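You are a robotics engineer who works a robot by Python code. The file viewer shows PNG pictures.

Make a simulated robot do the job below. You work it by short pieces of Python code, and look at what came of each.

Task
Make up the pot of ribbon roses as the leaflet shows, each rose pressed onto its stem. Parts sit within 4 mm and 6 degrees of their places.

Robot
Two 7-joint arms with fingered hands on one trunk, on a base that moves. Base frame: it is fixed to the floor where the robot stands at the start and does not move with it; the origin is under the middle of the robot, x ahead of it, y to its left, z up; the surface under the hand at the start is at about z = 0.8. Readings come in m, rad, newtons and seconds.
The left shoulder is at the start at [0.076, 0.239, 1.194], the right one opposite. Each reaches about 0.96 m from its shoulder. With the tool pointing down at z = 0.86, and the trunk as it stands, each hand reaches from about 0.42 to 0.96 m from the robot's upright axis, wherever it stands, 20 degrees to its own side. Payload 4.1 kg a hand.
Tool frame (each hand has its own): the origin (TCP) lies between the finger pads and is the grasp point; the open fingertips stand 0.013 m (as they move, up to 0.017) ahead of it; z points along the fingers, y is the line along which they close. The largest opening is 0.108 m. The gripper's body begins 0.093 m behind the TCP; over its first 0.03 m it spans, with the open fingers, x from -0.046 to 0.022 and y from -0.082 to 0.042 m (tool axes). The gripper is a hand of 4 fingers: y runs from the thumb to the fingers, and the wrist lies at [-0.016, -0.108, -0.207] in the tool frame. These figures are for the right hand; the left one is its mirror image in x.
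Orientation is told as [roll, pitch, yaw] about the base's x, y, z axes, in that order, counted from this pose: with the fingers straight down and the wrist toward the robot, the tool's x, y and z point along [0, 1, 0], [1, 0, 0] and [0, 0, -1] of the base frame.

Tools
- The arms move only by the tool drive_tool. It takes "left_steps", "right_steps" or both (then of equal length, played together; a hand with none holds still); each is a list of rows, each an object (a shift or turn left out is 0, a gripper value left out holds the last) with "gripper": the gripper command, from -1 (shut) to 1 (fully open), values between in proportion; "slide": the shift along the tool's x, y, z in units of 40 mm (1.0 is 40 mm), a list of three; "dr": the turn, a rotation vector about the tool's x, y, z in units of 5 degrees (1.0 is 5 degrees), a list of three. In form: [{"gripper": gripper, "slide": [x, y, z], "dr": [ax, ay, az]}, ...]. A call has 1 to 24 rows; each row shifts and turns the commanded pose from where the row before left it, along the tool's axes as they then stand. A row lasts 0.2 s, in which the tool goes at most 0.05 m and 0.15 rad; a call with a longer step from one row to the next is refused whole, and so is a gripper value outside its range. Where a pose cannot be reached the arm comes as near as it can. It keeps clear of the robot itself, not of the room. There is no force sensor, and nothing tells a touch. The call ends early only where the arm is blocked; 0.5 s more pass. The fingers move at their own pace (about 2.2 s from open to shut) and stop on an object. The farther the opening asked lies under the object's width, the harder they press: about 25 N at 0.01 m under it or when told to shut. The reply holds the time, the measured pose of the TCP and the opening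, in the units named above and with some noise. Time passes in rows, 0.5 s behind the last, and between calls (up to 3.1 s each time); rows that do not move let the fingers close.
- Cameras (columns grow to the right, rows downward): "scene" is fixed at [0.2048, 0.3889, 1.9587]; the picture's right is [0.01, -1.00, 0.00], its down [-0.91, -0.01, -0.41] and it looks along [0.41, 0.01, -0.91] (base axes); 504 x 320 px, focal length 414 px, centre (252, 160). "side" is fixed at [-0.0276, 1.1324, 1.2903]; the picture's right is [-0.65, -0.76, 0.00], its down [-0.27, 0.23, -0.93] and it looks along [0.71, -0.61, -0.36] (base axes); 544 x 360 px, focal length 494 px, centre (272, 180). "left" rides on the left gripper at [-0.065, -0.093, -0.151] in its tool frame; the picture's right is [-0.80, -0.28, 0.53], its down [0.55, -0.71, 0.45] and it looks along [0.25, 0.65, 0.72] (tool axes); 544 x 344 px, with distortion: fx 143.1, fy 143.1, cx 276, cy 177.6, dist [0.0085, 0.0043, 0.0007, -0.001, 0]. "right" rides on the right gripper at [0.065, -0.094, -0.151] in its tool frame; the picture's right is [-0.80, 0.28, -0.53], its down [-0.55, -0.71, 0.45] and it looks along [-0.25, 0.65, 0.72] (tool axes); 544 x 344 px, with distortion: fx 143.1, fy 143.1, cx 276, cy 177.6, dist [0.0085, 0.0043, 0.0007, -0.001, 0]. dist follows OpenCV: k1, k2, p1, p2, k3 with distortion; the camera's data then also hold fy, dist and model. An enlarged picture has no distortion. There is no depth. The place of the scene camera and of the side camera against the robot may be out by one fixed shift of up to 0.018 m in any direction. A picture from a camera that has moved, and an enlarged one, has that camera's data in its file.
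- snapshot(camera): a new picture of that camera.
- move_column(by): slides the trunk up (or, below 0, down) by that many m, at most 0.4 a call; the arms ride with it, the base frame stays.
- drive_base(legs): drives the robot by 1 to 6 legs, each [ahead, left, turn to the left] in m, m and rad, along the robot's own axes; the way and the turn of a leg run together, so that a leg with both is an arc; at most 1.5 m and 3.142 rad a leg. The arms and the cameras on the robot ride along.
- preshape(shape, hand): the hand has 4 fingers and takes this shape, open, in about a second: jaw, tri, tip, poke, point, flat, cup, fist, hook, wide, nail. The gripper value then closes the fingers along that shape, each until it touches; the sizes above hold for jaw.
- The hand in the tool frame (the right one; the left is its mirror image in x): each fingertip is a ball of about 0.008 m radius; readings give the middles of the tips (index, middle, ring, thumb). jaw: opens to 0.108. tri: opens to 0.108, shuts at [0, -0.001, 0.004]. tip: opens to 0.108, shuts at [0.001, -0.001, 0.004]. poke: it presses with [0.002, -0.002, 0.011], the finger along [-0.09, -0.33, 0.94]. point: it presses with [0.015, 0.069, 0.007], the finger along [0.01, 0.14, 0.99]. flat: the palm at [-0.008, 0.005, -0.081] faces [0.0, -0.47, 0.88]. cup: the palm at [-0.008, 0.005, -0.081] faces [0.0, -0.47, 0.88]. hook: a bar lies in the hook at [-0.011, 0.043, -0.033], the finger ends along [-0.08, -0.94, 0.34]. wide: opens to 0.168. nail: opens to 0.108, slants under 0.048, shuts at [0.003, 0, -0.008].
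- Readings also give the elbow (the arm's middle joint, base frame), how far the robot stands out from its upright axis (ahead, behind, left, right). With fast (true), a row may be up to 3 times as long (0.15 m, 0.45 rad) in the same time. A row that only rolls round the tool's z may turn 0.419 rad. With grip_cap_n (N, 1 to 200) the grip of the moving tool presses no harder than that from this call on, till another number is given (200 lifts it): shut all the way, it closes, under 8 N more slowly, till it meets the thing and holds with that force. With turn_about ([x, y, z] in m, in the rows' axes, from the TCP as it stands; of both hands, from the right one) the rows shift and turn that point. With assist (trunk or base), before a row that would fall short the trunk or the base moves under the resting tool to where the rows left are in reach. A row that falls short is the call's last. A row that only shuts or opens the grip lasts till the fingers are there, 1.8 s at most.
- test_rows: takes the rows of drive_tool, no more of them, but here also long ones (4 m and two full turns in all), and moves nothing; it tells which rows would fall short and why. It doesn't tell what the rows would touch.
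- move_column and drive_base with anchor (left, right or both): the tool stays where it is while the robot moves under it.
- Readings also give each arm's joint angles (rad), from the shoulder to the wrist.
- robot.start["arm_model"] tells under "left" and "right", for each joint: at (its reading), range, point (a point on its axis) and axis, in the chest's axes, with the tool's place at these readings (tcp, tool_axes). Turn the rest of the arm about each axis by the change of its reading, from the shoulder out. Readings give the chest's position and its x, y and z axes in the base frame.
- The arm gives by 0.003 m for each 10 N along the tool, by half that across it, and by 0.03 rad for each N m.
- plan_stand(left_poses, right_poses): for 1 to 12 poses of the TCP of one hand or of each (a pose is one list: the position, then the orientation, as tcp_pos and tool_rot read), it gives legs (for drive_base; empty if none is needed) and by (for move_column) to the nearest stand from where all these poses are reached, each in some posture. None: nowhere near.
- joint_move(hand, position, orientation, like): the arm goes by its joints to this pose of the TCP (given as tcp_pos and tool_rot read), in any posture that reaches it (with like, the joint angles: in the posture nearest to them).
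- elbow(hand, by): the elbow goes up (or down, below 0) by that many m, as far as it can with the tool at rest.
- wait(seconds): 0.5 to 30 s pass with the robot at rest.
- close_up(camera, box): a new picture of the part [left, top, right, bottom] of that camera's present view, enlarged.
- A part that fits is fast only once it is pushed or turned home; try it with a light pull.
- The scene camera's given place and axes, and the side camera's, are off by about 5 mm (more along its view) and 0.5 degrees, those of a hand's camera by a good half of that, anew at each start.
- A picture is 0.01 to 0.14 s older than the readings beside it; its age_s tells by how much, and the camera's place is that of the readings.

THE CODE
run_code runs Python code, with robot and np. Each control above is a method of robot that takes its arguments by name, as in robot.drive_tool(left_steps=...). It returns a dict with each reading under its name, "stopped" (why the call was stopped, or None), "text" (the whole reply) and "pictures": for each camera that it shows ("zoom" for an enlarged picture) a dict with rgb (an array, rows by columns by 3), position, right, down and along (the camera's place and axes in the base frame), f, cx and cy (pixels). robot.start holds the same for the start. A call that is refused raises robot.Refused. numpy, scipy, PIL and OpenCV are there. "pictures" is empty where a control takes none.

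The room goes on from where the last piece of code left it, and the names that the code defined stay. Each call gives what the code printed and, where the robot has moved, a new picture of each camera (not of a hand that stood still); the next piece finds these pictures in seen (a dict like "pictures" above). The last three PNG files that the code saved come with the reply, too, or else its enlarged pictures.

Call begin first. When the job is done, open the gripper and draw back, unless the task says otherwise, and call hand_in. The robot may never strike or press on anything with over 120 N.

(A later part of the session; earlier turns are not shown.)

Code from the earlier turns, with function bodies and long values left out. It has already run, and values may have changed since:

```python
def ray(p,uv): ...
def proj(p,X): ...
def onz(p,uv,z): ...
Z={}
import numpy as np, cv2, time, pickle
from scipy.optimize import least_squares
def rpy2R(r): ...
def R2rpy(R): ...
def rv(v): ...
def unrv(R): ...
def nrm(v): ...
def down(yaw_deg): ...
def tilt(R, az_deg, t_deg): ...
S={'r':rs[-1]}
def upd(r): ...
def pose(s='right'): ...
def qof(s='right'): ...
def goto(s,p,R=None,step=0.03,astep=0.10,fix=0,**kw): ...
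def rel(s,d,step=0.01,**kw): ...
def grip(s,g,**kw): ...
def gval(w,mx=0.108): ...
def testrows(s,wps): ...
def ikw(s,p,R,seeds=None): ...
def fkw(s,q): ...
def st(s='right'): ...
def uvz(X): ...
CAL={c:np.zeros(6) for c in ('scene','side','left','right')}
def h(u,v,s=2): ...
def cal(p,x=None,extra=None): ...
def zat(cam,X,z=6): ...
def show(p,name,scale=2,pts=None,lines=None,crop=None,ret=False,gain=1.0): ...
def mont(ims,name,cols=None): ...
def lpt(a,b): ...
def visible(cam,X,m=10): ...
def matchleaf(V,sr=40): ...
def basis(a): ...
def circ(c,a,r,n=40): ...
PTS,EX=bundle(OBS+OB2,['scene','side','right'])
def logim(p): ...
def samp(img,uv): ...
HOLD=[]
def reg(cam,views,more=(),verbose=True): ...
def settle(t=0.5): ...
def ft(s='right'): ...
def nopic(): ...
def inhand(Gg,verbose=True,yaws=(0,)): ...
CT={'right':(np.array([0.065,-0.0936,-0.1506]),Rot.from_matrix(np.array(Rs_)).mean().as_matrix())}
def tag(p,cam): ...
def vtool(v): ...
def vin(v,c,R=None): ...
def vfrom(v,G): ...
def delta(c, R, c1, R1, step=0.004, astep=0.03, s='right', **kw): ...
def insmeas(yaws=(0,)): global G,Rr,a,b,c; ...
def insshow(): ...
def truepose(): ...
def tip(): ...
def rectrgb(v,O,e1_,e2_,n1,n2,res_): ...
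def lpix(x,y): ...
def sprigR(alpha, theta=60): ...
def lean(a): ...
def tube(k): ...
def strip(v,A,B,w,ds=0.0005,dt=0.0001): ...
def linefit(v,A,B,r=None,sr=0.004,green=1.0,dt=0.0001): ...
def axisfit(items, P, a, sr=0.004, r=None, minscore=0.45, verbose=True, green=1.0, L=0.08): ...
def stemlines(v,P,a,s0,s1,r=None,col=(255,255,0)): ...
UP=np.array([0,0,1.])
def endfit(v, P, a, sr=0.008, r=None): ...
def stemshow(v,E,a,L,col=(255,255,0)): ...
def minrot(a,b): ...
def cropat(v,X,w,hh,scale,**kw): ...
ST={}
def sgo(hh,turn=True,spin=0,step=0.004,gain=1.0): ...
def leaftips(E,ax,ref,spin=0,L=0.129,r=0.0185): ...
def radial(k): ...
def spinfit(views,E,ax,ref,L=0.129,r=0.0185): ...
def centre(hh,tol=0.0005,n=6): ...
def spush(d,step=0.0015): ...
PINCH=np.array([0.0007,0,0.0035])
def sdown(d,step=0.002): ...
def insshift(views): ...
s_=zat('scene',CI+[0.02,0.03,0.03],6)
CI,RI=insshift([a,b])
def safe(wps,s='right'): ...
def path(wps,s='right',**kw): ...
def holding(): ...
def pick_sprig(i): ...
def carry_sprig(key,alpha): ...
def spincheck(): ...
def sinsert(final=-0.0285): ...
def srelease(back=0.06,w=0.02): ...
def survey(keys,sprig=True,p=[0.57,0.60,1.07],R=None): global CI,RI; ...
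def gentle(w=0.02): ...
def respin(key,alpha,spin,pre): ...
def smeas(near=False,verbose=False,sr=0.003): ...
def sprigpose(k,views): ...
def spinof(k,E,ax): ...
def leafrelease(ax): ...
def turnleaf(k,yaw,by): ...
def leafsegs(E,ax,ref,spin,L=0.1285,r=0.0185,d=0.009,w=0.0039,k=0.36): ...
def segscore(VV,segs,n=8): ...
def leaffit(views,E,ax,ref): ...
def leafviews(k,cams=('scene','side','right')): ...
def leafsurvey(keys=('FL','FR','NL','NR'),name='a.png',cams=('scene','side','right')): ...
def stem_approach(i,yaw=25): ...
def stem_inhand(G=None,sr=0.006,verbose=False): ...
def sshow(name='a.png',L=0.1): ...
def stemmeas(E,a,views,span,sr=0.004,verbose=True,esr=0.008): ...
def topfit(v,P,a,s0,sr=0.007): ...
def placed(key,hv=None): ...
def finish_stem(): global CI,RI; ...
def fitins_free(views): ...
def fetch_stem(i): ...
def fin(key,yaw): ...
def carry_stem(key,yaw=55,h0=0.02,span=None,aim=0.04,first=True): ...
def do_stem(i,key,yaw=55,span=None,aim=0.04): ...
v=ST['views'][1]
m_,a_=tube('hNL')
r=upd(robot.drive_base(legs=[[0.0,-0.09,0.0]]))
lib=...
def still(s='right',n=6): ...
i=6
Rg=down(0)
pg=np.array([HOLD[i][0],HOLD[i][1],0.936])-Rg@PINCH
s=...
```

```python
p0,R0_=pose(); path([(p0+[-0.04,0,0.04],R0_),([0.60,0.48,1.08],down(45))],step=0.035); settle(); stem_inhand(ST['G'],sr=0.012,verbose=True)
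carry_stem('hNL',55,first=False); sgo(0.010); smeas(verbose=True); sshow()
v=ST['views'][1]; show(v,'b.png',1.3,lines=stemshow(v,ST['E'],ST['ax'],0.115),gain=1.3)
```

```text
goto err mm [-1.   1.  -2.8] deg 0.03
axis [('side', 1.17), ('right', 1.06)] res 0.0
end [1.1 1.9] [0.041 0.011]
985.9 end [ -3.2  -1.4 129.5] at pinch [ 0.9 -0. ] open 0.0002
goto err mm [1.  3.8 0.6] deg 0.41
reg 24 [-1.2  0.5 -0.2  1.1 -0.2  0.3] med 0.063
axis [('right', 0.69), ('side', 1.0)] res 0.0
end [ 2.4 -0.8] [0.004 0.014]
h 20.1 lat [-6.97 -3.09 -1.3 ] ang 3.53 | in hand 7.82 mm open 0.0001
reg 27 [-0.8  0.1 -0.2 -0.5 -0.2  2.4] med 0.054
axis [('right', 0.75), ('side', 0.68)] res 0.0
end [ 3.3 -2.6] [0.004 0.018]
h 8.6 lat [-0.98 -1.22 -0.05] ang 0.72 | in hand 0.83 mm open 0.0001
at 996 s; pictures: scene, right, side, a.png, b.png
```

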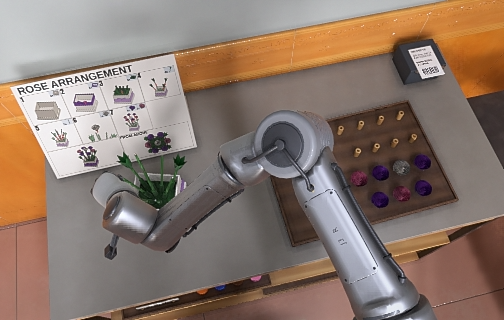

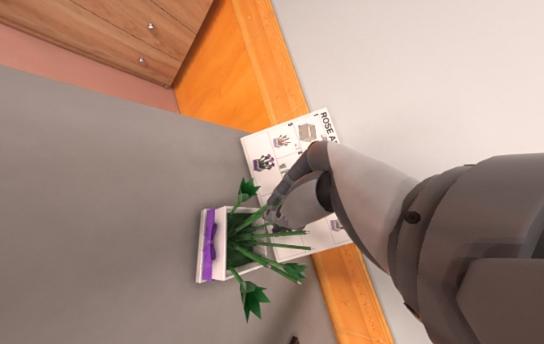

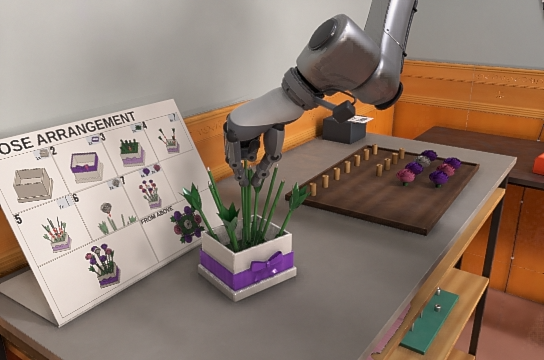

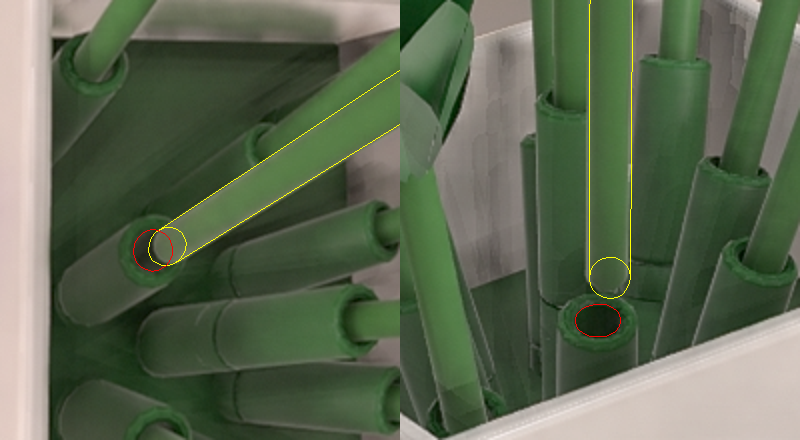

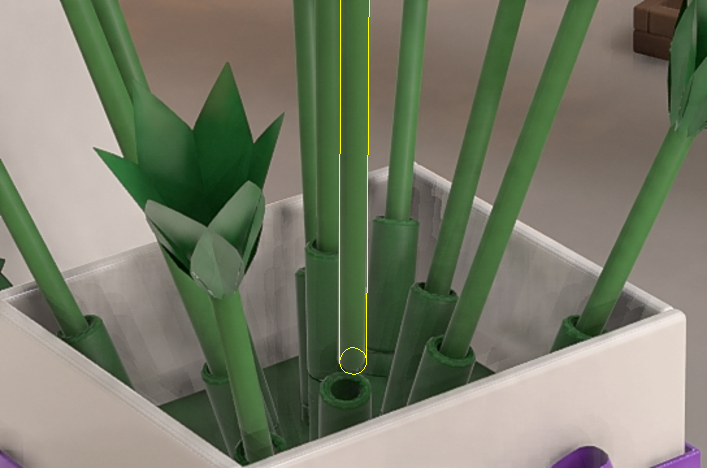

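```python
smeas.__defaults__=(False,False,0.002)
sinsert(); finish_stem()
rel('right',[0,0,0.05],step=0.02); path([([0.60,0.46,1.10],down(35))]); still()
a=zat('side',CI+[0,0,0.06],3.4); b=zat('right',CI+[0,0,0.05],3.0); reg('right',[b],verbose=False)
show(a,'a.png',1.6); show(b,'b.png',1.6)
SP={k:sprigpose(k,[a,b]) for k in ('FL','FR','NL','NR')}; sps=leafsurvey(name='c.png')
```

```text
h 6.5 lat [ 0.19  0.82 -0.09] ang 0.22 | in hand 1.18 mm open 0.0001
h 3.0 lat [-0.81 -0.76 -0.09] ang 0.75 | in hand 0.94 mm open 0.0001
h 3.4 lat [-0.25  0.61 -0.17] ang 0.21 | in hand 0.34 mm open 0.0001
h 5.2 lat [1.01 0.12 0.24] ang 0.26 | in hand 0.78 mm open 0.0001
h 4.9 lat [0.67 0.47 0.1 ] ang 0.31 | in hand 0.12 mm open 0.0001
h 4.1 lat [-0.19  0.12 -0.07] ang 0.26 | in hand 0.00 mm open 0.0001
h -4.9 lat [ 0.16  0.61 -0.06] ang 0.46 | in hand 0.41 mm open 0.0001
h -15.2 lat [ 0.54 -0.12  0.16] ang 0.63 | in hand 0.95 mm open 0.0001
h -23.5 lat [0.29 0.27 0.03] ang 0.36 | in hand 0.86 mm open 0.0001
h -27.9 lat [-0.58  0.17 -0.18] ang 0.81 | in hand 1.22 mm open 0.0001
few mouths 0
insert shift [0. 0. 0.] [0. 0. 0.]
hNL views 2 lean 1.8 green top 116.8 mm above mouth (0.047)
FL spin 14.5 dz 2.1 score 0.76
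FR spin 15.5 dz 2.3 score 0.76
NL spin -8.2 dz 2.1 score 0.75
NR spin 0.9 dz 1.8 score 0.78
at 1018 s; pictures: scene, right, side, a.png, b.png, c.png
```

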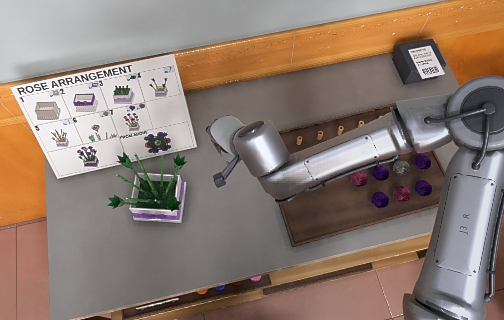

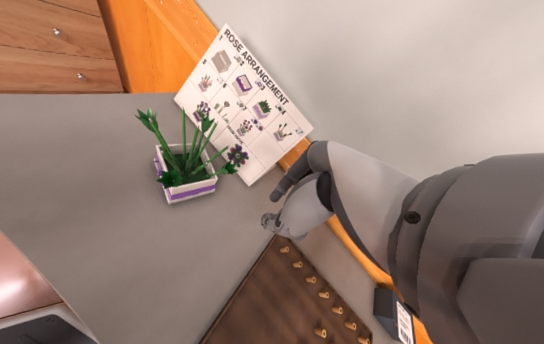

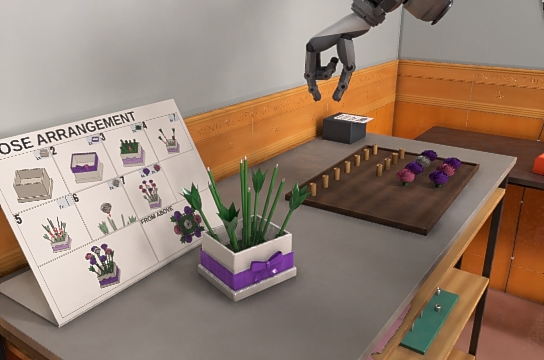

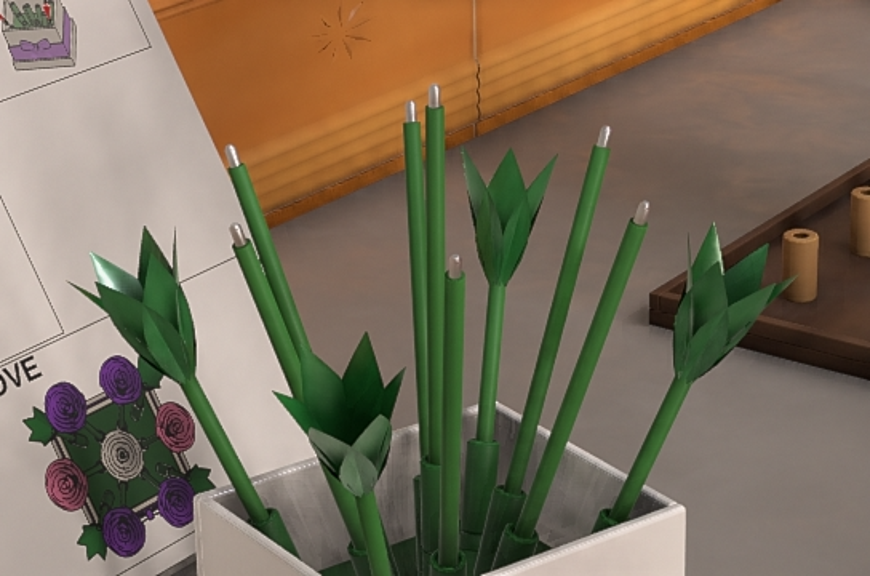

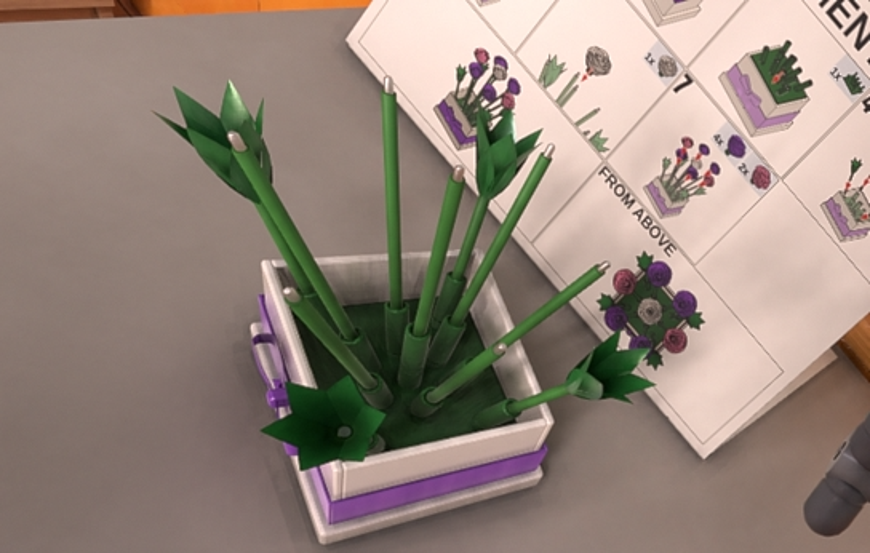

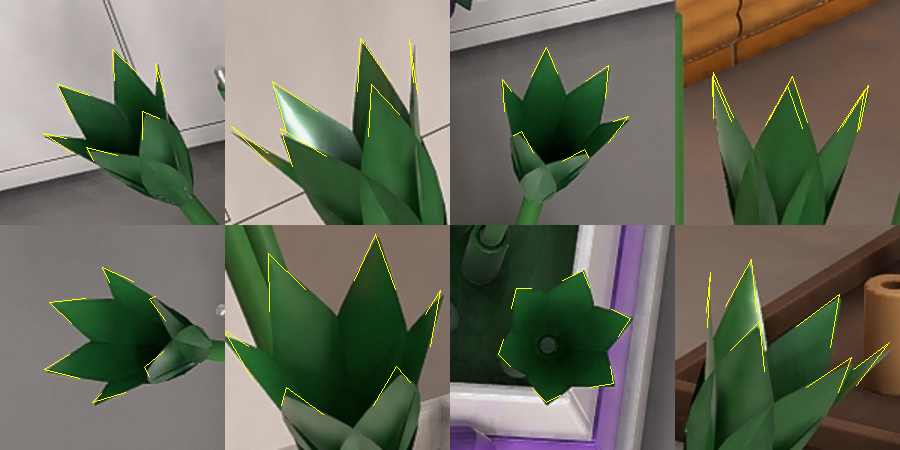

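```python
path([([0.56,0.12,1.02],tilt(down(-20),160,15))]); still()
RX=np.array([0.65,0.09,0.83])
a=zat('side',[0.63,0.03,0.83],6); s_=zat('scene',[0.64,-0.02,0.83],4.5); b=zat('right',[0.62,0.0,0.83],3)
ZR=dict(a=a,s=s_,b=b)
show(a,'a.png',2,gain=1.3); show(s_,'b.png',2,gain=1.3); show(b,'c.png',2,gain=1.3)
```

```text
Traceback (most recent call last):
  File "code100", line 2, in <module>
    path([([0.56,0.12,1.02],tilt(down(-20),160,15))]); still()
    ~~~~^^^^^^^^^^^^^^^^^^^^^^^^^^^^^^^^^^^^^^^^^^^^^
RuntimeError: right hand would fall short: row 1 (row 1: joint 3, 4 at its end (1 is at the shoulder); short by 0.208 m and 0.593 rad; another posture of the arm reaches the last pose; with assist the robot looks for a place from which the rows are in reach)
right fingertips at the last pose, as now bent (base frame): [[0.576, 0.115, 1.02], [0.54, 0.119, 1.068], [0.529, 0.104, 1.076], [0.543, 0.127, 1.012]]
at 1018 s; pictures: scene, side
```

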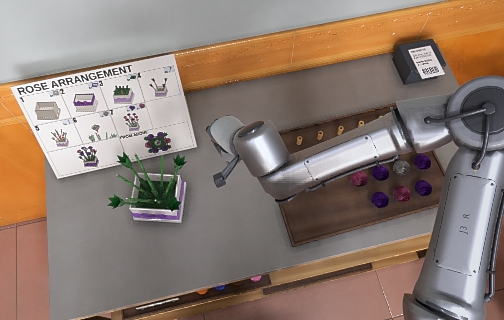

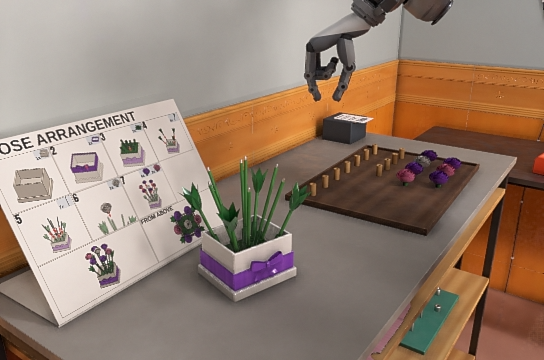

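```python
path([([0.62,0.30,1.10],down(30))])
r=upd(robot.drive_base(legs=[[0.0,0.085,0.0]])); print(r['robot x, y, heading']); st()
upd(robot.elbow(hand='right',by=-0.1)); st()
path([([0.70,-0.12,1.0],down(20))]); still(); st()
a=zat('side',[0.63,0.03,0.83],6); s_=zat('scene',[0.64,-0.02,0.83],4.5); b=zat('right',[0.63,-0.01,0.83],2.2)
ZR=dict(a=a,s=s_,b=b)
show(a,'a.png',2,gain=1.3); show(b,'c.png',2,gain=1.3)
```

```text
[-0.0301, 0.4154, 0.372]
right p [0.5881, 0.3814, 1.1007] rpy [-0.2 -0.2 29.9] open 0.0193 q [1.871, 1.478, -2.018, 2.4, 0.904, -0.866, 1.44] elbow [0.4096, 0.0008, 1.4181] t 1021.9
right p [0.5887, 0.38, 1.0995] rpy [-0.1 -0.2 29.9] open 0.0193 q [1.25, 1.461, -1.23, 2.407, 0.998, -1.147, 1.255] elbow [0.4237, -0.0252, 1.3211] t 1023.4
right p [0.7, -0.1198, 1.0005] rpy [-0.2  0.1 20.3] open 0.0193 q [0.846, 1.859, -1.34, 1.447, 2.255, -0.529, -0.468] elbow [0.3006, -0.1081, 1.3546] t 1029.0
at 1029 s; pictures: scene, right, left, side, a.png, c.png
```

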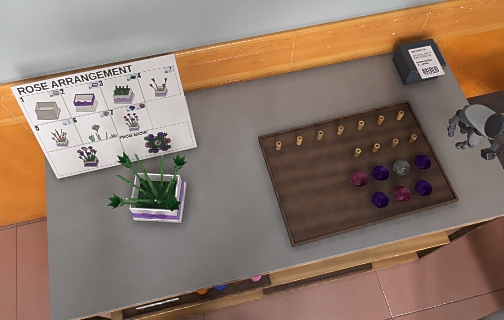

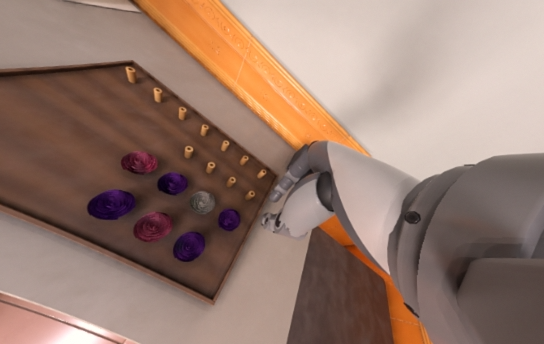

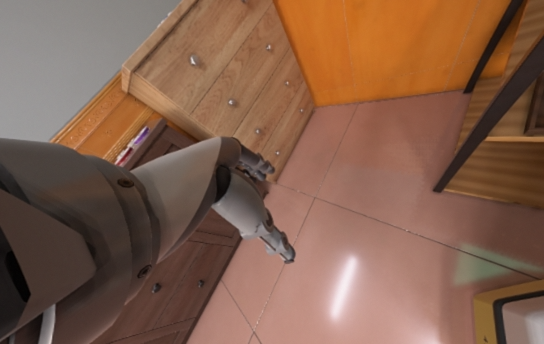

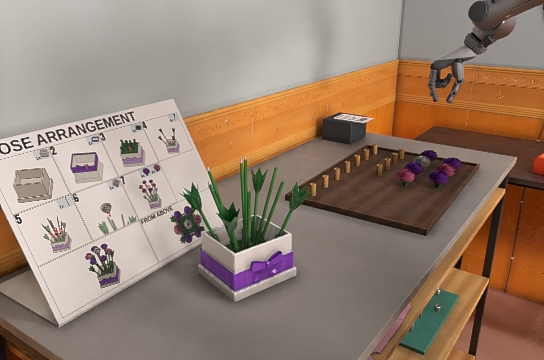

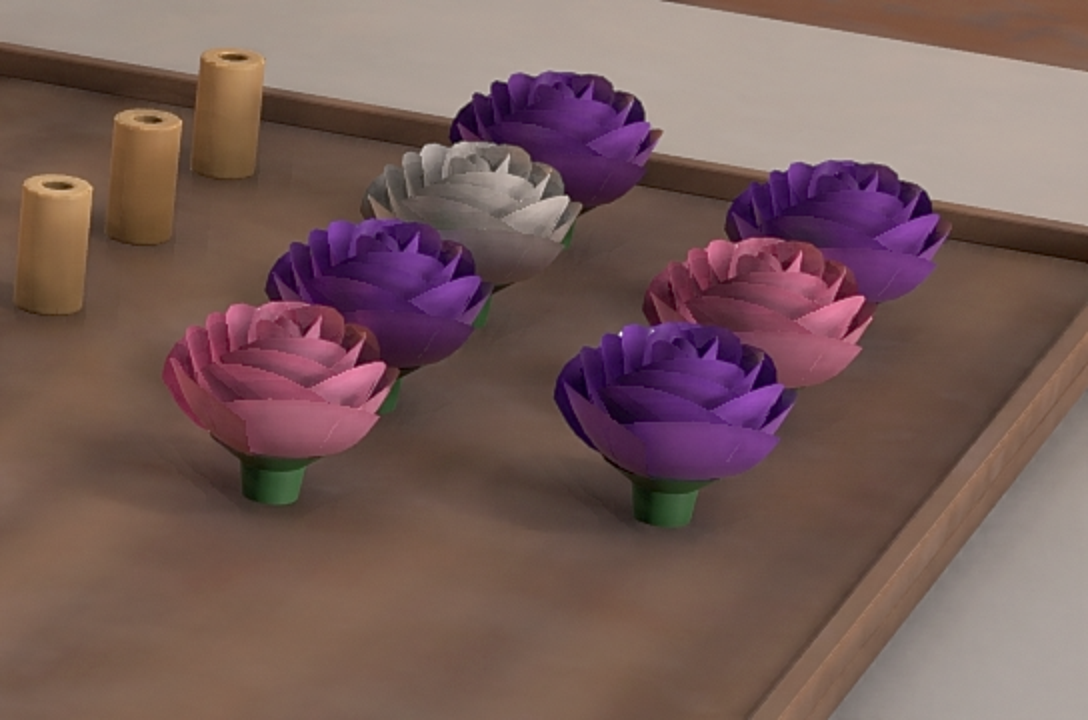

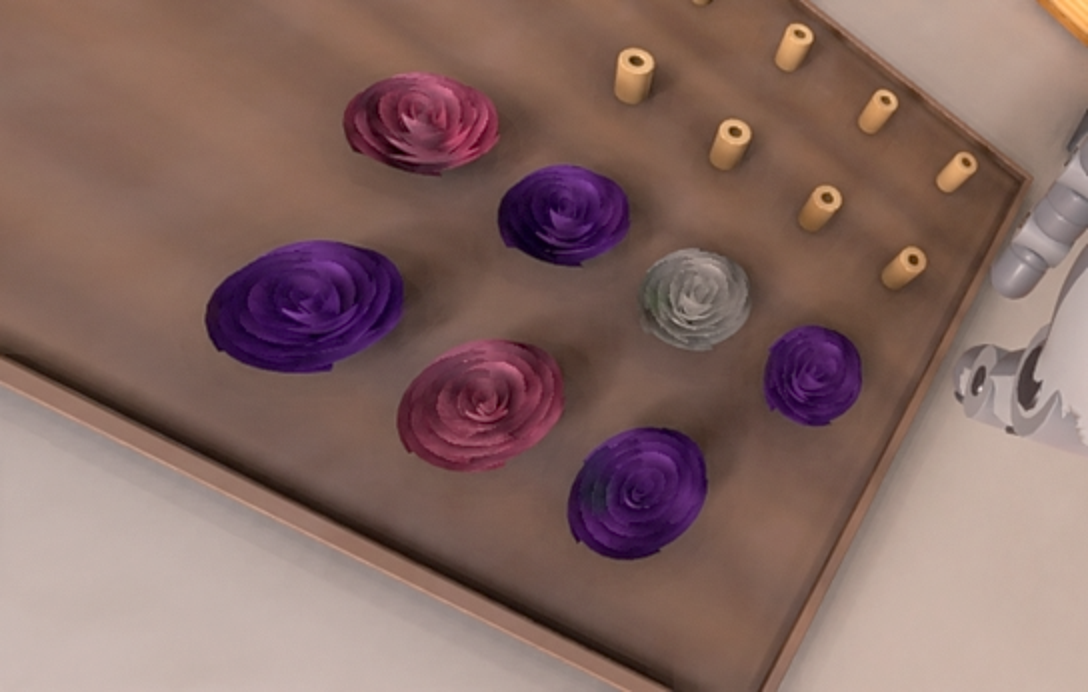

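```python
TZ=0.8078
foot=[onz(cal(a),h(271,495),TZ),onz(cal(a),h(663,517),TZ)]; print(foot)
names=['pinkA','purA','grey','purB','purC','pinkB','purD']
g0=[(286,419),(416,384),(545,351),(673,316),(413,547),(546,511),(677,476)]
ROSE={}
for n,uv in zip(names,g0):
    c=onz(cal(Z['sc_ros']),h(*uv),TZ+0.031); v=zat('scene',c,6); q=cal(v)
    th=np.linspace(0,2*np.pi,72,endpoint=False); rr=np.arange(0.020,0.031,0.0001)
    for it in range(2):
        X=c+rr[None,:,None]*np.stack([np.cos(th),np.sin(th),0*th],-1)[:,None,:]
        I=samp(logim(v),proj(q,X.reshape(-1,3))).reshape(72,len(rr),3); ch=I-I.mean(-1,keepdims=True)
        from scipy.ndimage import gaussian_filter1d
        g=np.linalg.norm(gaussian_filter1d(ch,3,axis=1,order=1),axis=2); r_=rr[g.argmax(1)]
        s=least_squares(lambda x:(r_-x[2]-x[0]*np.cos(th)-x[1]*np.sin(th))/0.0005,[0,0,0.025],loss='soft_l1').x; c=c+[s[0],s[1],0]
    ROSE[n]=c; print(n,c,round(s[2],4))
print(ROSE['pinkA']-foot[0],ROSE['purC']-foot[1])
def roselines(B,ax,col=(255,255,0)): return [(circ(B,ax,0.006),col),(circ(B+ax*0.01,ax,0.007),col),(circ(B+ax*0.030,ax,0.0255),col),([B,B+ax*0.042],col)]
mont([cropat(a,f+[0,0,0.02],150,140,3.5,lines=roselines(f,UP),gain=1.3) for f in foot],'a.png')
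```

```text
[array([0.6528, 0.0946, 0.8078]), array([0.5903, 0.0416, 0.8078])]
pinkA [0.6543 0.093  0.8388] 0.0241
purA [0.6726 0.0297 0.8388] 0.024
grey [ 0.6909 -0.0337  0.8388] 0.0243
purB [ 0.7094 -0.097   0.8388] 0.024
purC [0.5915 0.0404 0.8388] 0.024
pinkB [ 0.6099 -0.0228  0.8388] 0.0242
purD [ 0.6283 -0.0861  0.8388] 0.0241
[ 0.0015 -0.0016  0.031 ] [ 0.0012 -0.0012  0.031 ]
at 1029 s; pictures: a.png
```

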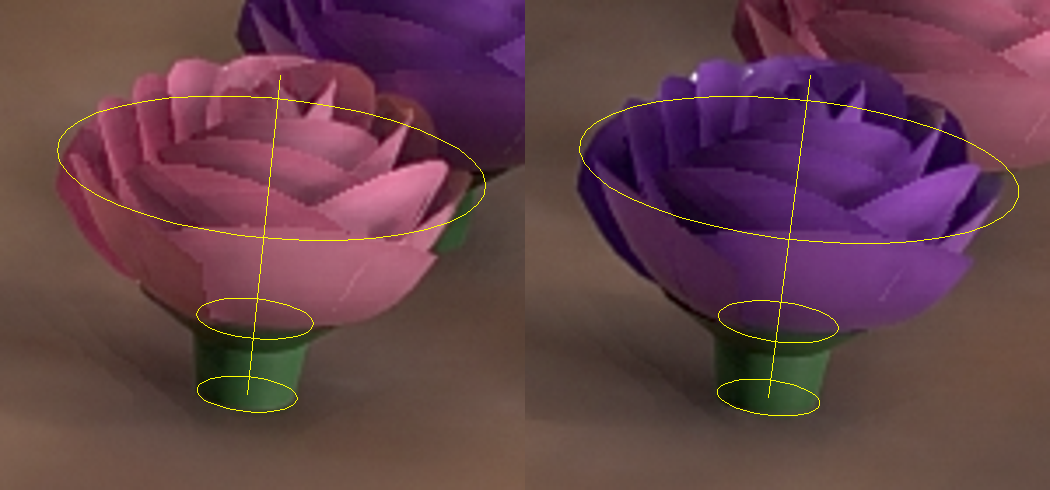

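```python
for n in ROSE: ROSE[n]=np.array([ROSE[n][0]-0.0005,ROSE[n][1]+0.0005,TZ])
vl=robot.start['pictures']['left']; pl_,Rl_=np.array(robot.start['left_tcp_pos']),rpy2R(robot.start['left_tool_rot'])
M_=np.diag([-1,1,1.]); Rcl=M_@CT['right'][1]@np.diag([-1,1,1.]); CT['left']=(M_@CT['right'][0],Rcl)
print(Rcl,Rl_.T@np.array([vl['right'],vl['down'],vl['along']]).T)
def obspose(az,dist,z,off,roll):
    c=np.array([CI[0]+dist*np.cos(np.radians(az)),CI[1]+dist*np.sin(np.radians(az)),z]); d=nrm(np.array([CI[0],CI[1],1.005])-c)
    u=nrm(UP-(UP@d)*d); u=rv(d*np.radians(roll))@u; o=np.radians(off)
    al=d*np.cos(o)-u*np.sin(o); ri=d*np.sin(o)+u*np.cos(o); Rc=np.array([ri,np.cross(al,ri),al]).T
    Rt=Rc@CT['left'][1].T; return c-Rt@CT['left'][0],Rt
sdl=[list(qof('left')),[0,0.3,0,1.8,0,0,0],[0,0.3,0.5,1.8,1.2,-0.6,0],[0,0.3,0.5,1.8,-1.2,0.6,0]]
cor=np.array([[x,y,z] for x in(-0.026,0.051) for y in(-0.056,0.044) for z in(-0.12,-0.012)])
for az in (180,195):
  for roll in (-40,0,40):
    p_,R_=obspose(az,0.32,1.01,24,roll); q,e,m=ikw('left',p_,R_,sdl); P_=fkw('left',q)[2]
    print(az,roll,'tcp',p_.round(3),'low',round((p_+cor@R_.T)[:,2].min(),3),'q',q.round(2),round(e,4),round(m,2),'elbow',P_[3].round(2),'wrist',P_[5].round(2))
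st('left'); nopic()
```

```text
[[-0.7976  0.5494  0.249 ]
 [-0.2834 -0.7057  0.6494]
 [ 0.5324  0.4474  0.7186]] [[-0.7984  0.5476  0.2501]
 [-0.2805 -0.706   0.6503]
 [ 0.5327  0.449   0.7174]]
180 -40 tcp [0.44  0.588 0.975] low 0.872 q [ 0.43  0.59 -1.38  2.06 -0.87 -1.08 -1.91] 0.0 0.46 elbow [0.04 0.88 0.95] wrist [0.21 0.6  0.98]
180 0 tcp [0.439 0.626 0.934] low 0.846 q [-0.35 -0.15 -0.53  2.06 -0.25 -0.43  2.11] 0.0 0.25 elbow [-0.12  0.55  0.89] wrist [0.21 0.63 0.94]
180 40 tcp [0.439 0.682 0.927] low 0.876 q [-0.27 -0.02 -0.44  2.02 -0.43 -0.33  1.74] 0.0 0.38 elbow [-0.12  0.61  0.88] wrist [0.21 0.69 0.94]
195 -40 tcp [0.464 0.551 0.975] low 0.872 q [ 0.33  0.25 -1.28  1.88 -0.95 -1.29 -2.05] 0.0 0.63 elbow [0.05 0.76 0.9 ] wrist [0.24 0.5  0.98]
195 0 tcp [0.454 0.588 0.934] low 0.846 q [-0.44 -0.37 -0.54  1.81 -1.3  -0.29  2.97] 0.0029 0.03 elbow [-0.1   0.47  0.92] wrist [0.23 0.54 0.94]
195 40 tcp [0.439 0.642 0.927] low 0.876 q [-0.26 -0.02 -0.6   1.87 -1.38 -0.56  2.68] 0.0 0.33 elbow [-0.11  0.61  0.88] wrist [0.21 0.59 0.94]
left p [-0.1594, 1.0113, 0.7129] rpy [-0.1 -0.2 66.7] open 0.1079 q [-0.7, 0.03, 0.707, 2.065, 0.483, -0.932, 0.01] elbow [-0.28, 0.5835, 0.9422] t 1029.0
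at 1029 s; pictures: n.png
```

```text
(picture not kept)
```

```python
pO,RO=obspose(186,0.32,1.01,24,30); print(pO,np.degrees(R2rpy(RO)))
upd(robot.preshape(shape='fist',hand='left'))
p0,Ra=pose('left'); Rm=rv(unrv(RO@Ra.T)*0.4)@Ra; Rm2=rv(unrv(RO@Ra.T)*0.8)@Ra
wps=[([0.02,1.05,0.86],Rm),([0.22,0.92,1.0],Rm2),([0.36,0.74,0.99],RO),(pO,RO)]
print(testrows('left',wps))
```

```text
[0.4393 0.6522 0.925 ] [-86.009    6.173   67.3716]
every row is in reach
left fingertips at the last pose, as now bent (base frame): [[0.43, 0.679, 0.933], [0.381, 0.669, 0.918], [0.374, 0.666, 0.903], [0.422, 0.691, 0.934]]
at 1031 s; pictures: scene, left, side
```

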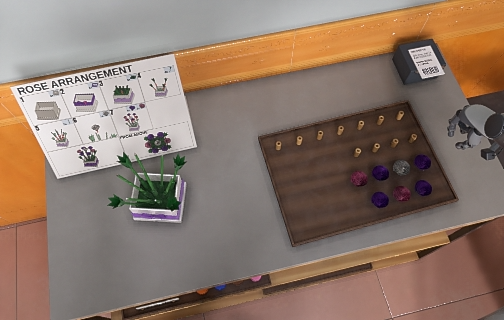

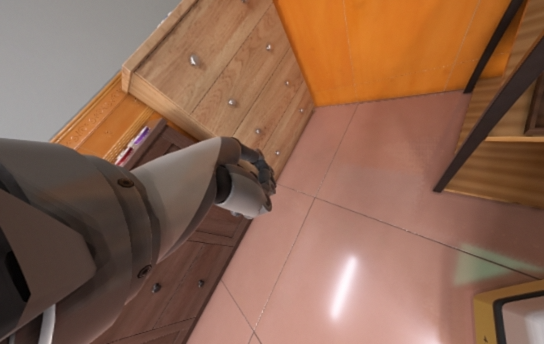

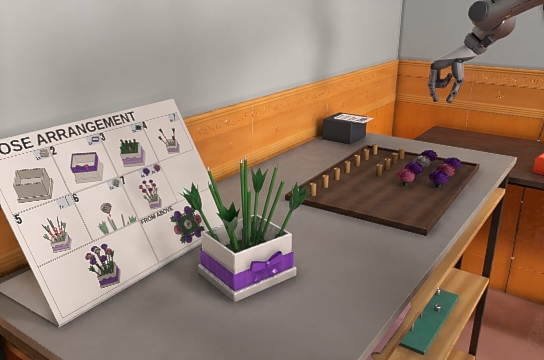

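```python
for w in wps[:3]:
    goto('left',*w,step=0.025,astep=0.08); P_=fkw('left',qof('left'))[2]; print('elbow',uvz(P_[3]).round(2),'fore',uvz(P_[4]).round(2),'wrist',uvz(P_[5]).round(2),'tcp',uvz(pose('left')[0]).round(2),qof('left'))
    if min(P_[5][2],P_[3][2])<0.9 and uvz(P_[5])[0]>0.36: print('low'); break
```

```text
elbow [-0.11  0.77  0.97] fore [-0.03  0.84  0.97] wrist [0.13 1.   1.03] tcp [0.29 1.01 0.86] [-0.635  0.375  0.696  2.227  0.951 -1.075  0.586]
elbow [-0.1   0.85  1.  ] fore [0.01 0.85 1.  ] wrist [0.23 0.87 1.07] tcp [0.45 0.83 1.  ] [-0.634  0.649  0.124  2.505  0.333 -0.581  1.754]
elbow [-0.01  0.67  0.89] fore [0.1  0.65 0.9 ] wrist [0.31 0.66 1.  ] tcp [0.54 0.62 0.99] [-0.387  0.143 -0.435  2.337 -0.44  -0.525  2.021]
at 1042 s; pictures: scene, left, side
```

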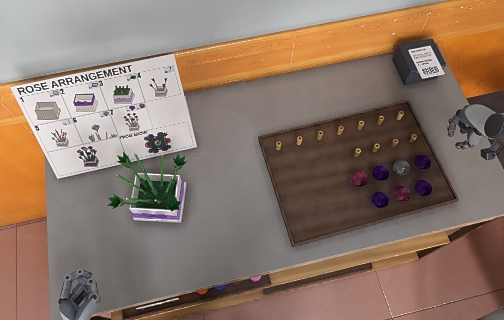

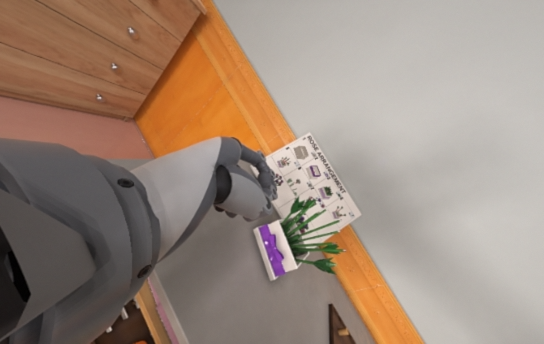

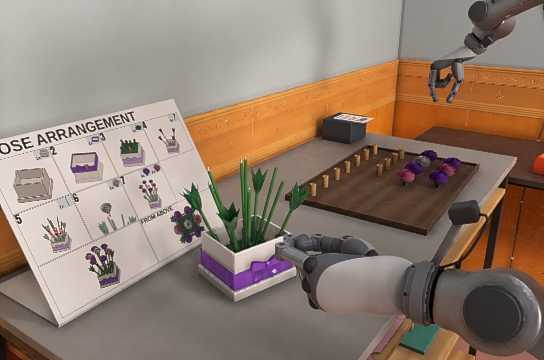

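```python
goto('left',pO,RO,step=0.012); still('left')
def leafobs(cam,sr=20):
    V=[]
    for a,b in ([(0.78,0.2),(0.3,0.25),(0.55,0.6)] if cam=='right' else [(0.75,0.25),(0.25,0.25),(0.25,0.75),(0.75,0.75)]):
        if visible(cam,lpt(a,b)): p=zat(cam,lpt(a,b),4 if cam=='right' else 6); p['what']='leaflet'; V.append(p)
    if not V: return []
    return [(p,PTS[k],uv) for k,p,uv in matchleaf(V,sr=sr) if k in PTS]
ob=leafobs('left',40); print(len(ob))
def resL(x): return np.concatenate([np.cross(X-ray(cal(v,x),uv)[0],ray(cal(v,x),uv)[1]) for v,X,uv in ob])
s=least_squares(lambda x:np.r_[resL(x)/0.0001,x/np.array([.004]*3+[.006]*3)],np.zeros(6),x_scale=[1e-3]*6,loss='soft_l1'); CAL['left']=s.x; print(s.x*1000,np.median(np.abs(resL(s.x)))*1000)
lib=r'''
PIN={}
def pinmeas(key,views,P=None,ax=None,sr=0.004,verbose=True,span=(0.075,0.114)):
    m_,a_=tube(key)
    if P is None:
        out=np.zeros(3) if key=='C' else nrm(radial(key)-(radial(key)@a_)*a_); P=m_+out*0.0004; ax=nrm(a_+out*0.03)
    # the top is fitted; the lower end is held at the tube
    T=P+ax*0.1185
    for srr in (sr,0.001):
        fits=[linefit(v,T+(span[0]-0.1185)*ax,T+(span[1]-0.1185)*ax,None,srr) for v in views]; use=[f for f in fits if f and f['score']>0.5]
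        u,w=basis(ax); k=(np.mean(span)+0.016)/(0.1185+0.016)
        M=np.array([[f['N']@u*k,f['N']@w*k] for f in use]+list(np.eye(2)*0.02)); y=np.array([f['N']@(f['o']-(T+(np.mean(span)-0.1185)*ax)) for f in use]+[0,0]); x=np.linalg.lstsq(M,y,rcond=None)[0]
        T=T+x[0]*u+x[1]*w; piv=m_-a_*0.016; ax=nrm(T-piv); T=piv+ax*0.1345
    if verbose: print(key,[(f['cam'],round(float(f['score']),2)) for f in fits if f],'res',(np.abs(M@x-y)[:-2]*1000).round(2),'lean %.1f'%np.degrees(np.arccos(ax@a_)))
    PIN[key]=(T,ax); return T,ax
def pinlines(v,T,ax,col=(255,0,0)): return stemlines(v,T,ax,-0.03,0,col=col)+stemlines(v,T,ax,0,0.007,r=0.0017,col=col)
def roselines(B,ax,col=(255,255,0)): return [(circ(B,ax,0.006),col),(circ(B+ax*0.027,ax,0.0245),col)]
'''
open('lib31.py','w').write(lib); exec(lib)
vL=zat('left',CI+[0,0,0.085],5); vD_=zat('side',CI+[0,0,0.085],5); vS_=zat('scene',CI+[0,0,0.085],6)
KEYS=['C','hFR','hR','hFL','hNR','hL','hNL']
for k in KEYS: pinmeas(k,[vL,vD_,vS_],sr=0.005)
show(vL,'a.png',2,lines=sum([pinlines(vL,*PIN[k]) for k in KEYS],[])); show(vD_,'b.png',2,lines=sum([pinlines(vD_,*PIN[k]) for k in KEYS],[]))
```

```text
62
[-1.2942 -5.9741 -3.3008  1.7293  0.5559  1.5388] 0.02825302885926654
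C [('left', 1.3), ('side', 0.94), ('scene', 0.74)] res [0.11 0.05 0.08] lean 2.0
hFR [('left', 0.62), ('side', 0.89), ('scene', 1.04)] res [0.04 0.01 0.04] lean 2.0
hR [('left', 0.84), ('side', 1.22), ('scene', 0.61)] res [0.09 0.03 0.11] lean 1.8
hFL [('left', 1.16), ('side', 1.03), ('scene', 1.1)] res [0. 0. 0.] lean 2.1
hNR [('left', 0.89), ('side', 1.22), ('scene', 0.7)] res [0.01 0.01 0.01] lean 1.8
hL [('left', 0.68), ('side', 1.04), ('scene', 1.11)] res [0.21 0.13 0.14] lean 2.0
hNL [('left', 0.62), ('side', 0.91), ('scene', 1.03)] res [0. 0. 0.] lean 1.5
at 1045 s; pictures: scene, left, side, a.png, b.png
```

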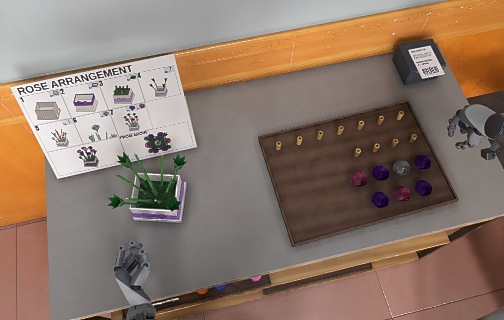

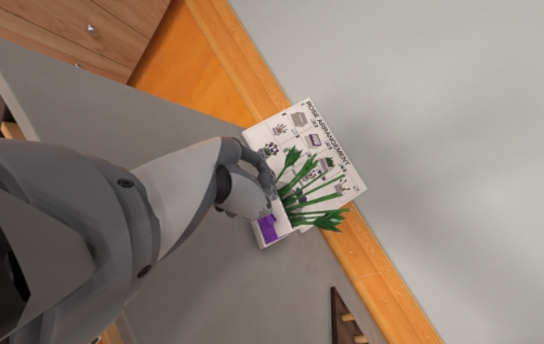

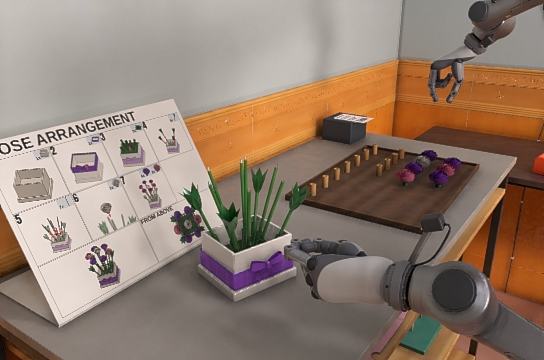

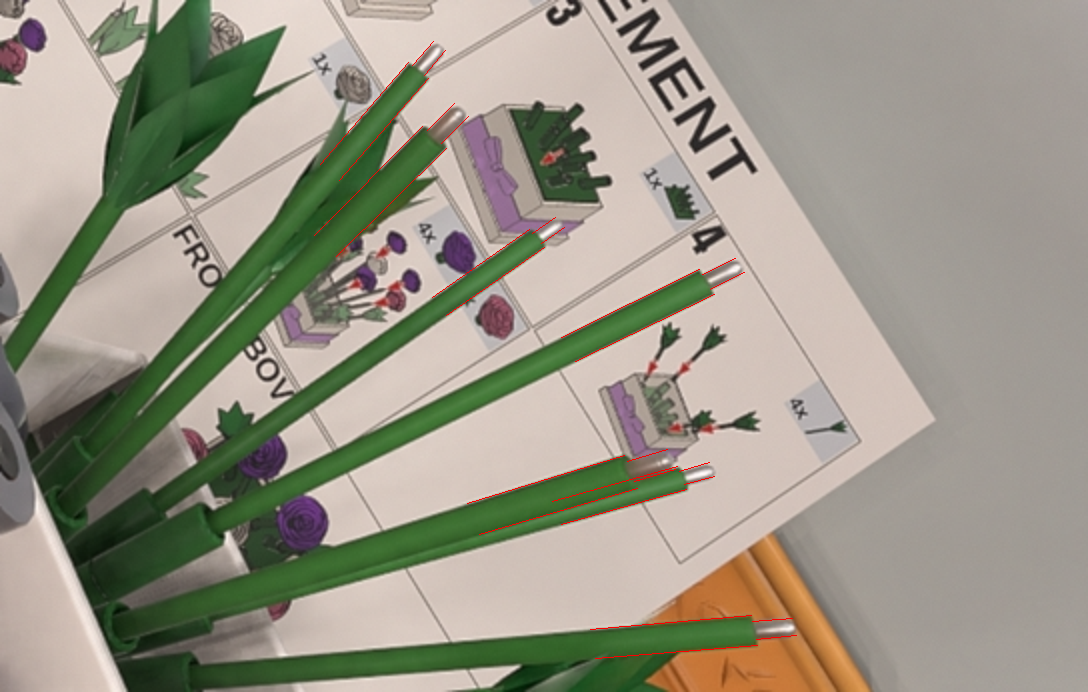

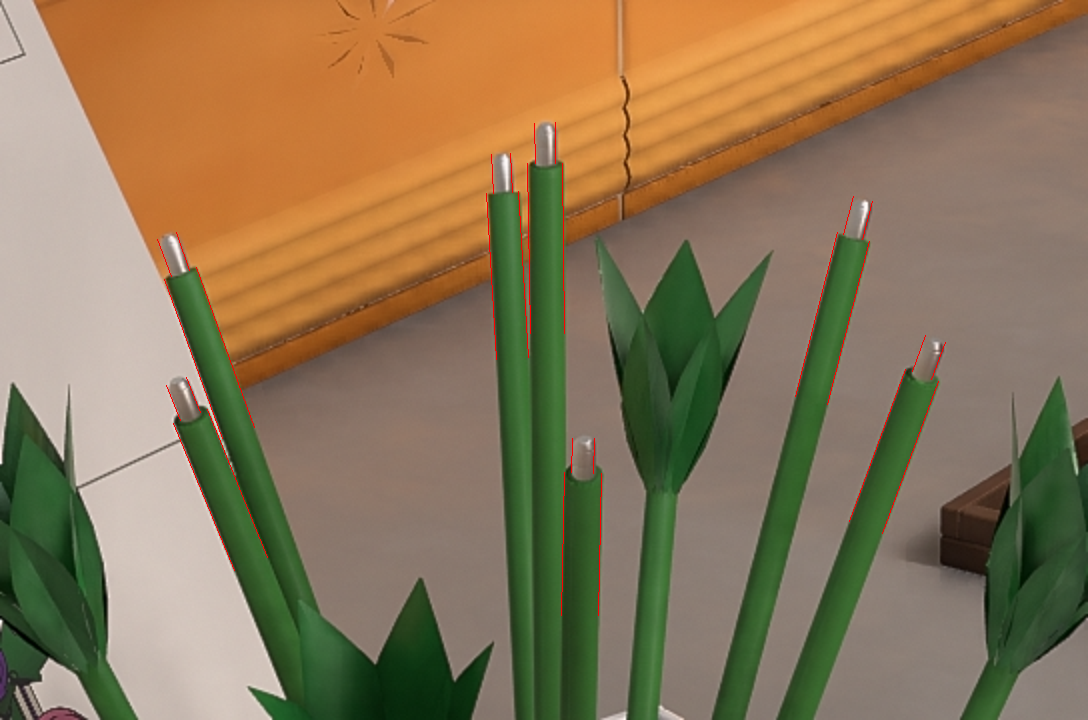

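```python
lib=r'''
RG=np.array([-0.0015,0.0007,0.0035])
def rose_pick(n,hgt=0.026,cap=8,yaw=16):
    Rg=down(yaw); pg=ROSE[n]+[0,0,hgt]-Rg@RG; p0,_=pose()
    if S['r']['right_shape']!='tri': upd(robot.preshape(shape='tri',hand='right'))
    grip('right',gval(0.062))
    path(([([0.64,0.35,1.10],down(30))] if p0[1]>0.4 else [])+[(pg+[0,0,0.10],Rg)],step=0.035); still(); goto('right',pg+[0,0,0.035],Rg,step=0.02); still()
    goto('right',pg,Rg,step=0.007); still()
    for k in range(3):
        p0,_=pose(); o=pg-p0
        if np.linalg.norm(o)<0.0015: break
        rel('right',o*0.7); settle()
    print('tcp-aim',((pose()[0]-pg)*1000).round(1))
    grip('right',-1,grip_cap_n=cap); settle(1.5); ft()
    rel('right',[0,0,0.012],step=0.004); settle(); ft()
'''
open('lib32.py','w').write(lib); exec(lib)
rose_pick('grey')
p,R=pose(); a=zat('side',p,6); b=zat('right',p+R@[0,0,0.01],4)
rel('right',[0,0,0.04],step=0.008); settle(); ft(); p,R=pose(); a2=zat('side',p,6); b2=zat('right',p+R@[0,0,0.01],4)
mont([cropat(a,p-[0,0,0.04],200,172,2,gain=1.3),show(b,None,1,ret=True,gain=1.3),cropat(a2,p,200,172,2,gain=1.3),show(b2,None,1,ret=True,gain=1.3)],'a.png',2)
```

```text
tcp-aim [-0.2 -0.4 -0.2]
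1058.0 0.0364 [[10.2, 24.5, 4.7], [-9.1, 24.9, 4.1], [-28.1, -5.3, -70.7], [-2.2, -30.2, 3.7]]
1059.6 0.0364 [[10.2, 24.5, 4.7], [-9.1, 24.9, 4.1], [-28.1, -5.3, -70.7], [-2.2, -30.2, 3.7]]
1062.2 0.0368 [[10.4, 23.6, 5.0], [-9.1, 24.9, 4.1], [-28.1, -5.3, -70.7], [-2.2, -30.2, 3.7]]
at 1062 s; pictures: scene, right, side, a.png
```

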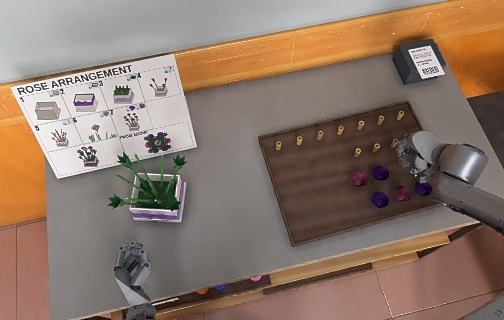

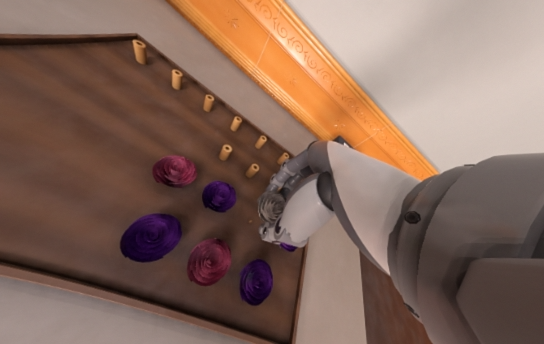

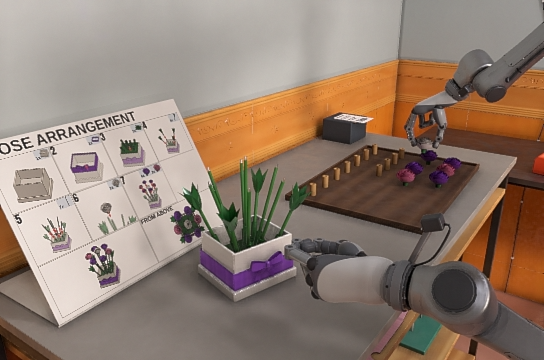

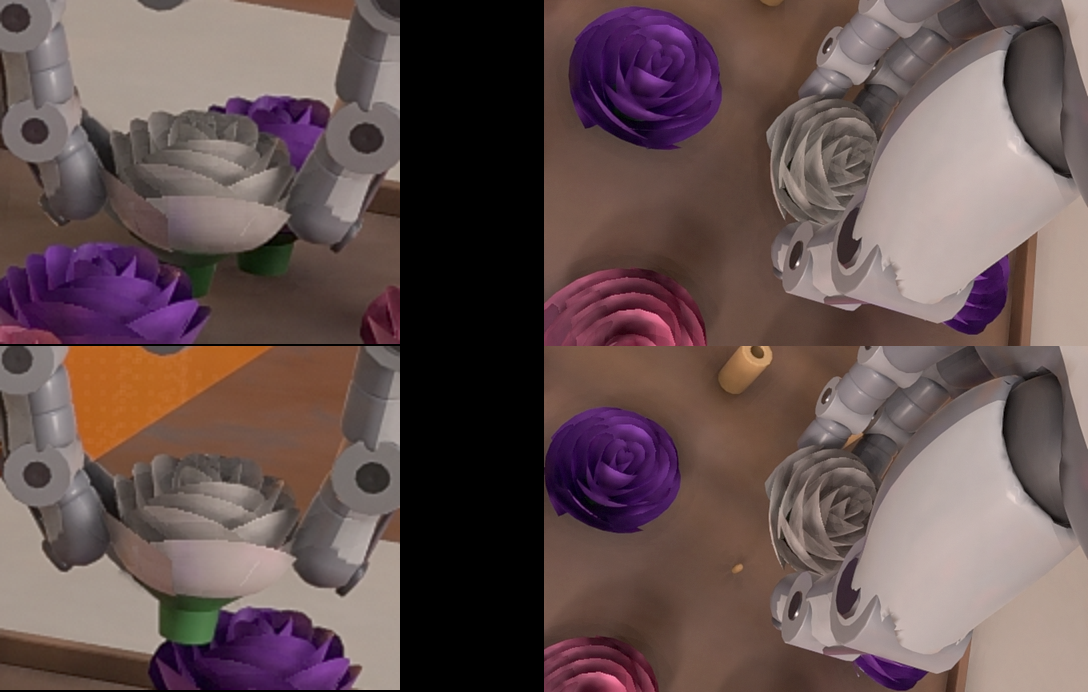

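```python
RT={'G':(np.array([-0.0015,-0.002,0.030]),np.array([0,0,-1.]))}
def rose_carry(key,yaw,h0=0.025):
    T,ax=PIN[key]; G=RT['G']; Rw=lean(ax)@down(yaw); Rw=minrot(Rw@G[1],ax)@Rw; pw=T+ax*h0-Rw@G[0]; p0,R0_=pose()
    hi=pw+ax*0.05; hi2=np.array([hi[0],hi[1],max(hi[2],1.125)])
    path([([p0[0],p0[1]+0.05,0.98],R0_),([0.64,0.42,1.125],down((yaw+16)/2)),(hi2,Rw),(hi,Rw)],step=0.035); goto('right',pw,Rw,step=0.012); RT['key']=key; still(); ft()
rose_carry('C',50)
p,R=pose(); B=p+R@RT['G'][0]; ax=R@RT['G'][1]
vD_=zat('side',B,6); vL=zat('left',B,6); reg('left',[vL])
mont([cropat(v,B+ax*0.005,170,170,3.5,lines=roselines(B,ax)+pinlines(v,*PIN['C']),gain=1.3) for v in (vD_,vL)],'a.png')
```

```text
goto err mm [-3.6 -2.4  0. ] deg 0.21
1074.0 0.0367 [[10.2, 23.4, 4.2], [-9.1, 24.9, 4.1], [-28.1, -5.3, -70.7], [-2.2, -30.2, 3.7]]
reg 39 [ 0.6 -1.2 -0.1 -1.  -1.2  0.2] med 0.07
at 1074 s; pictures: scene, right, side, a.png
```

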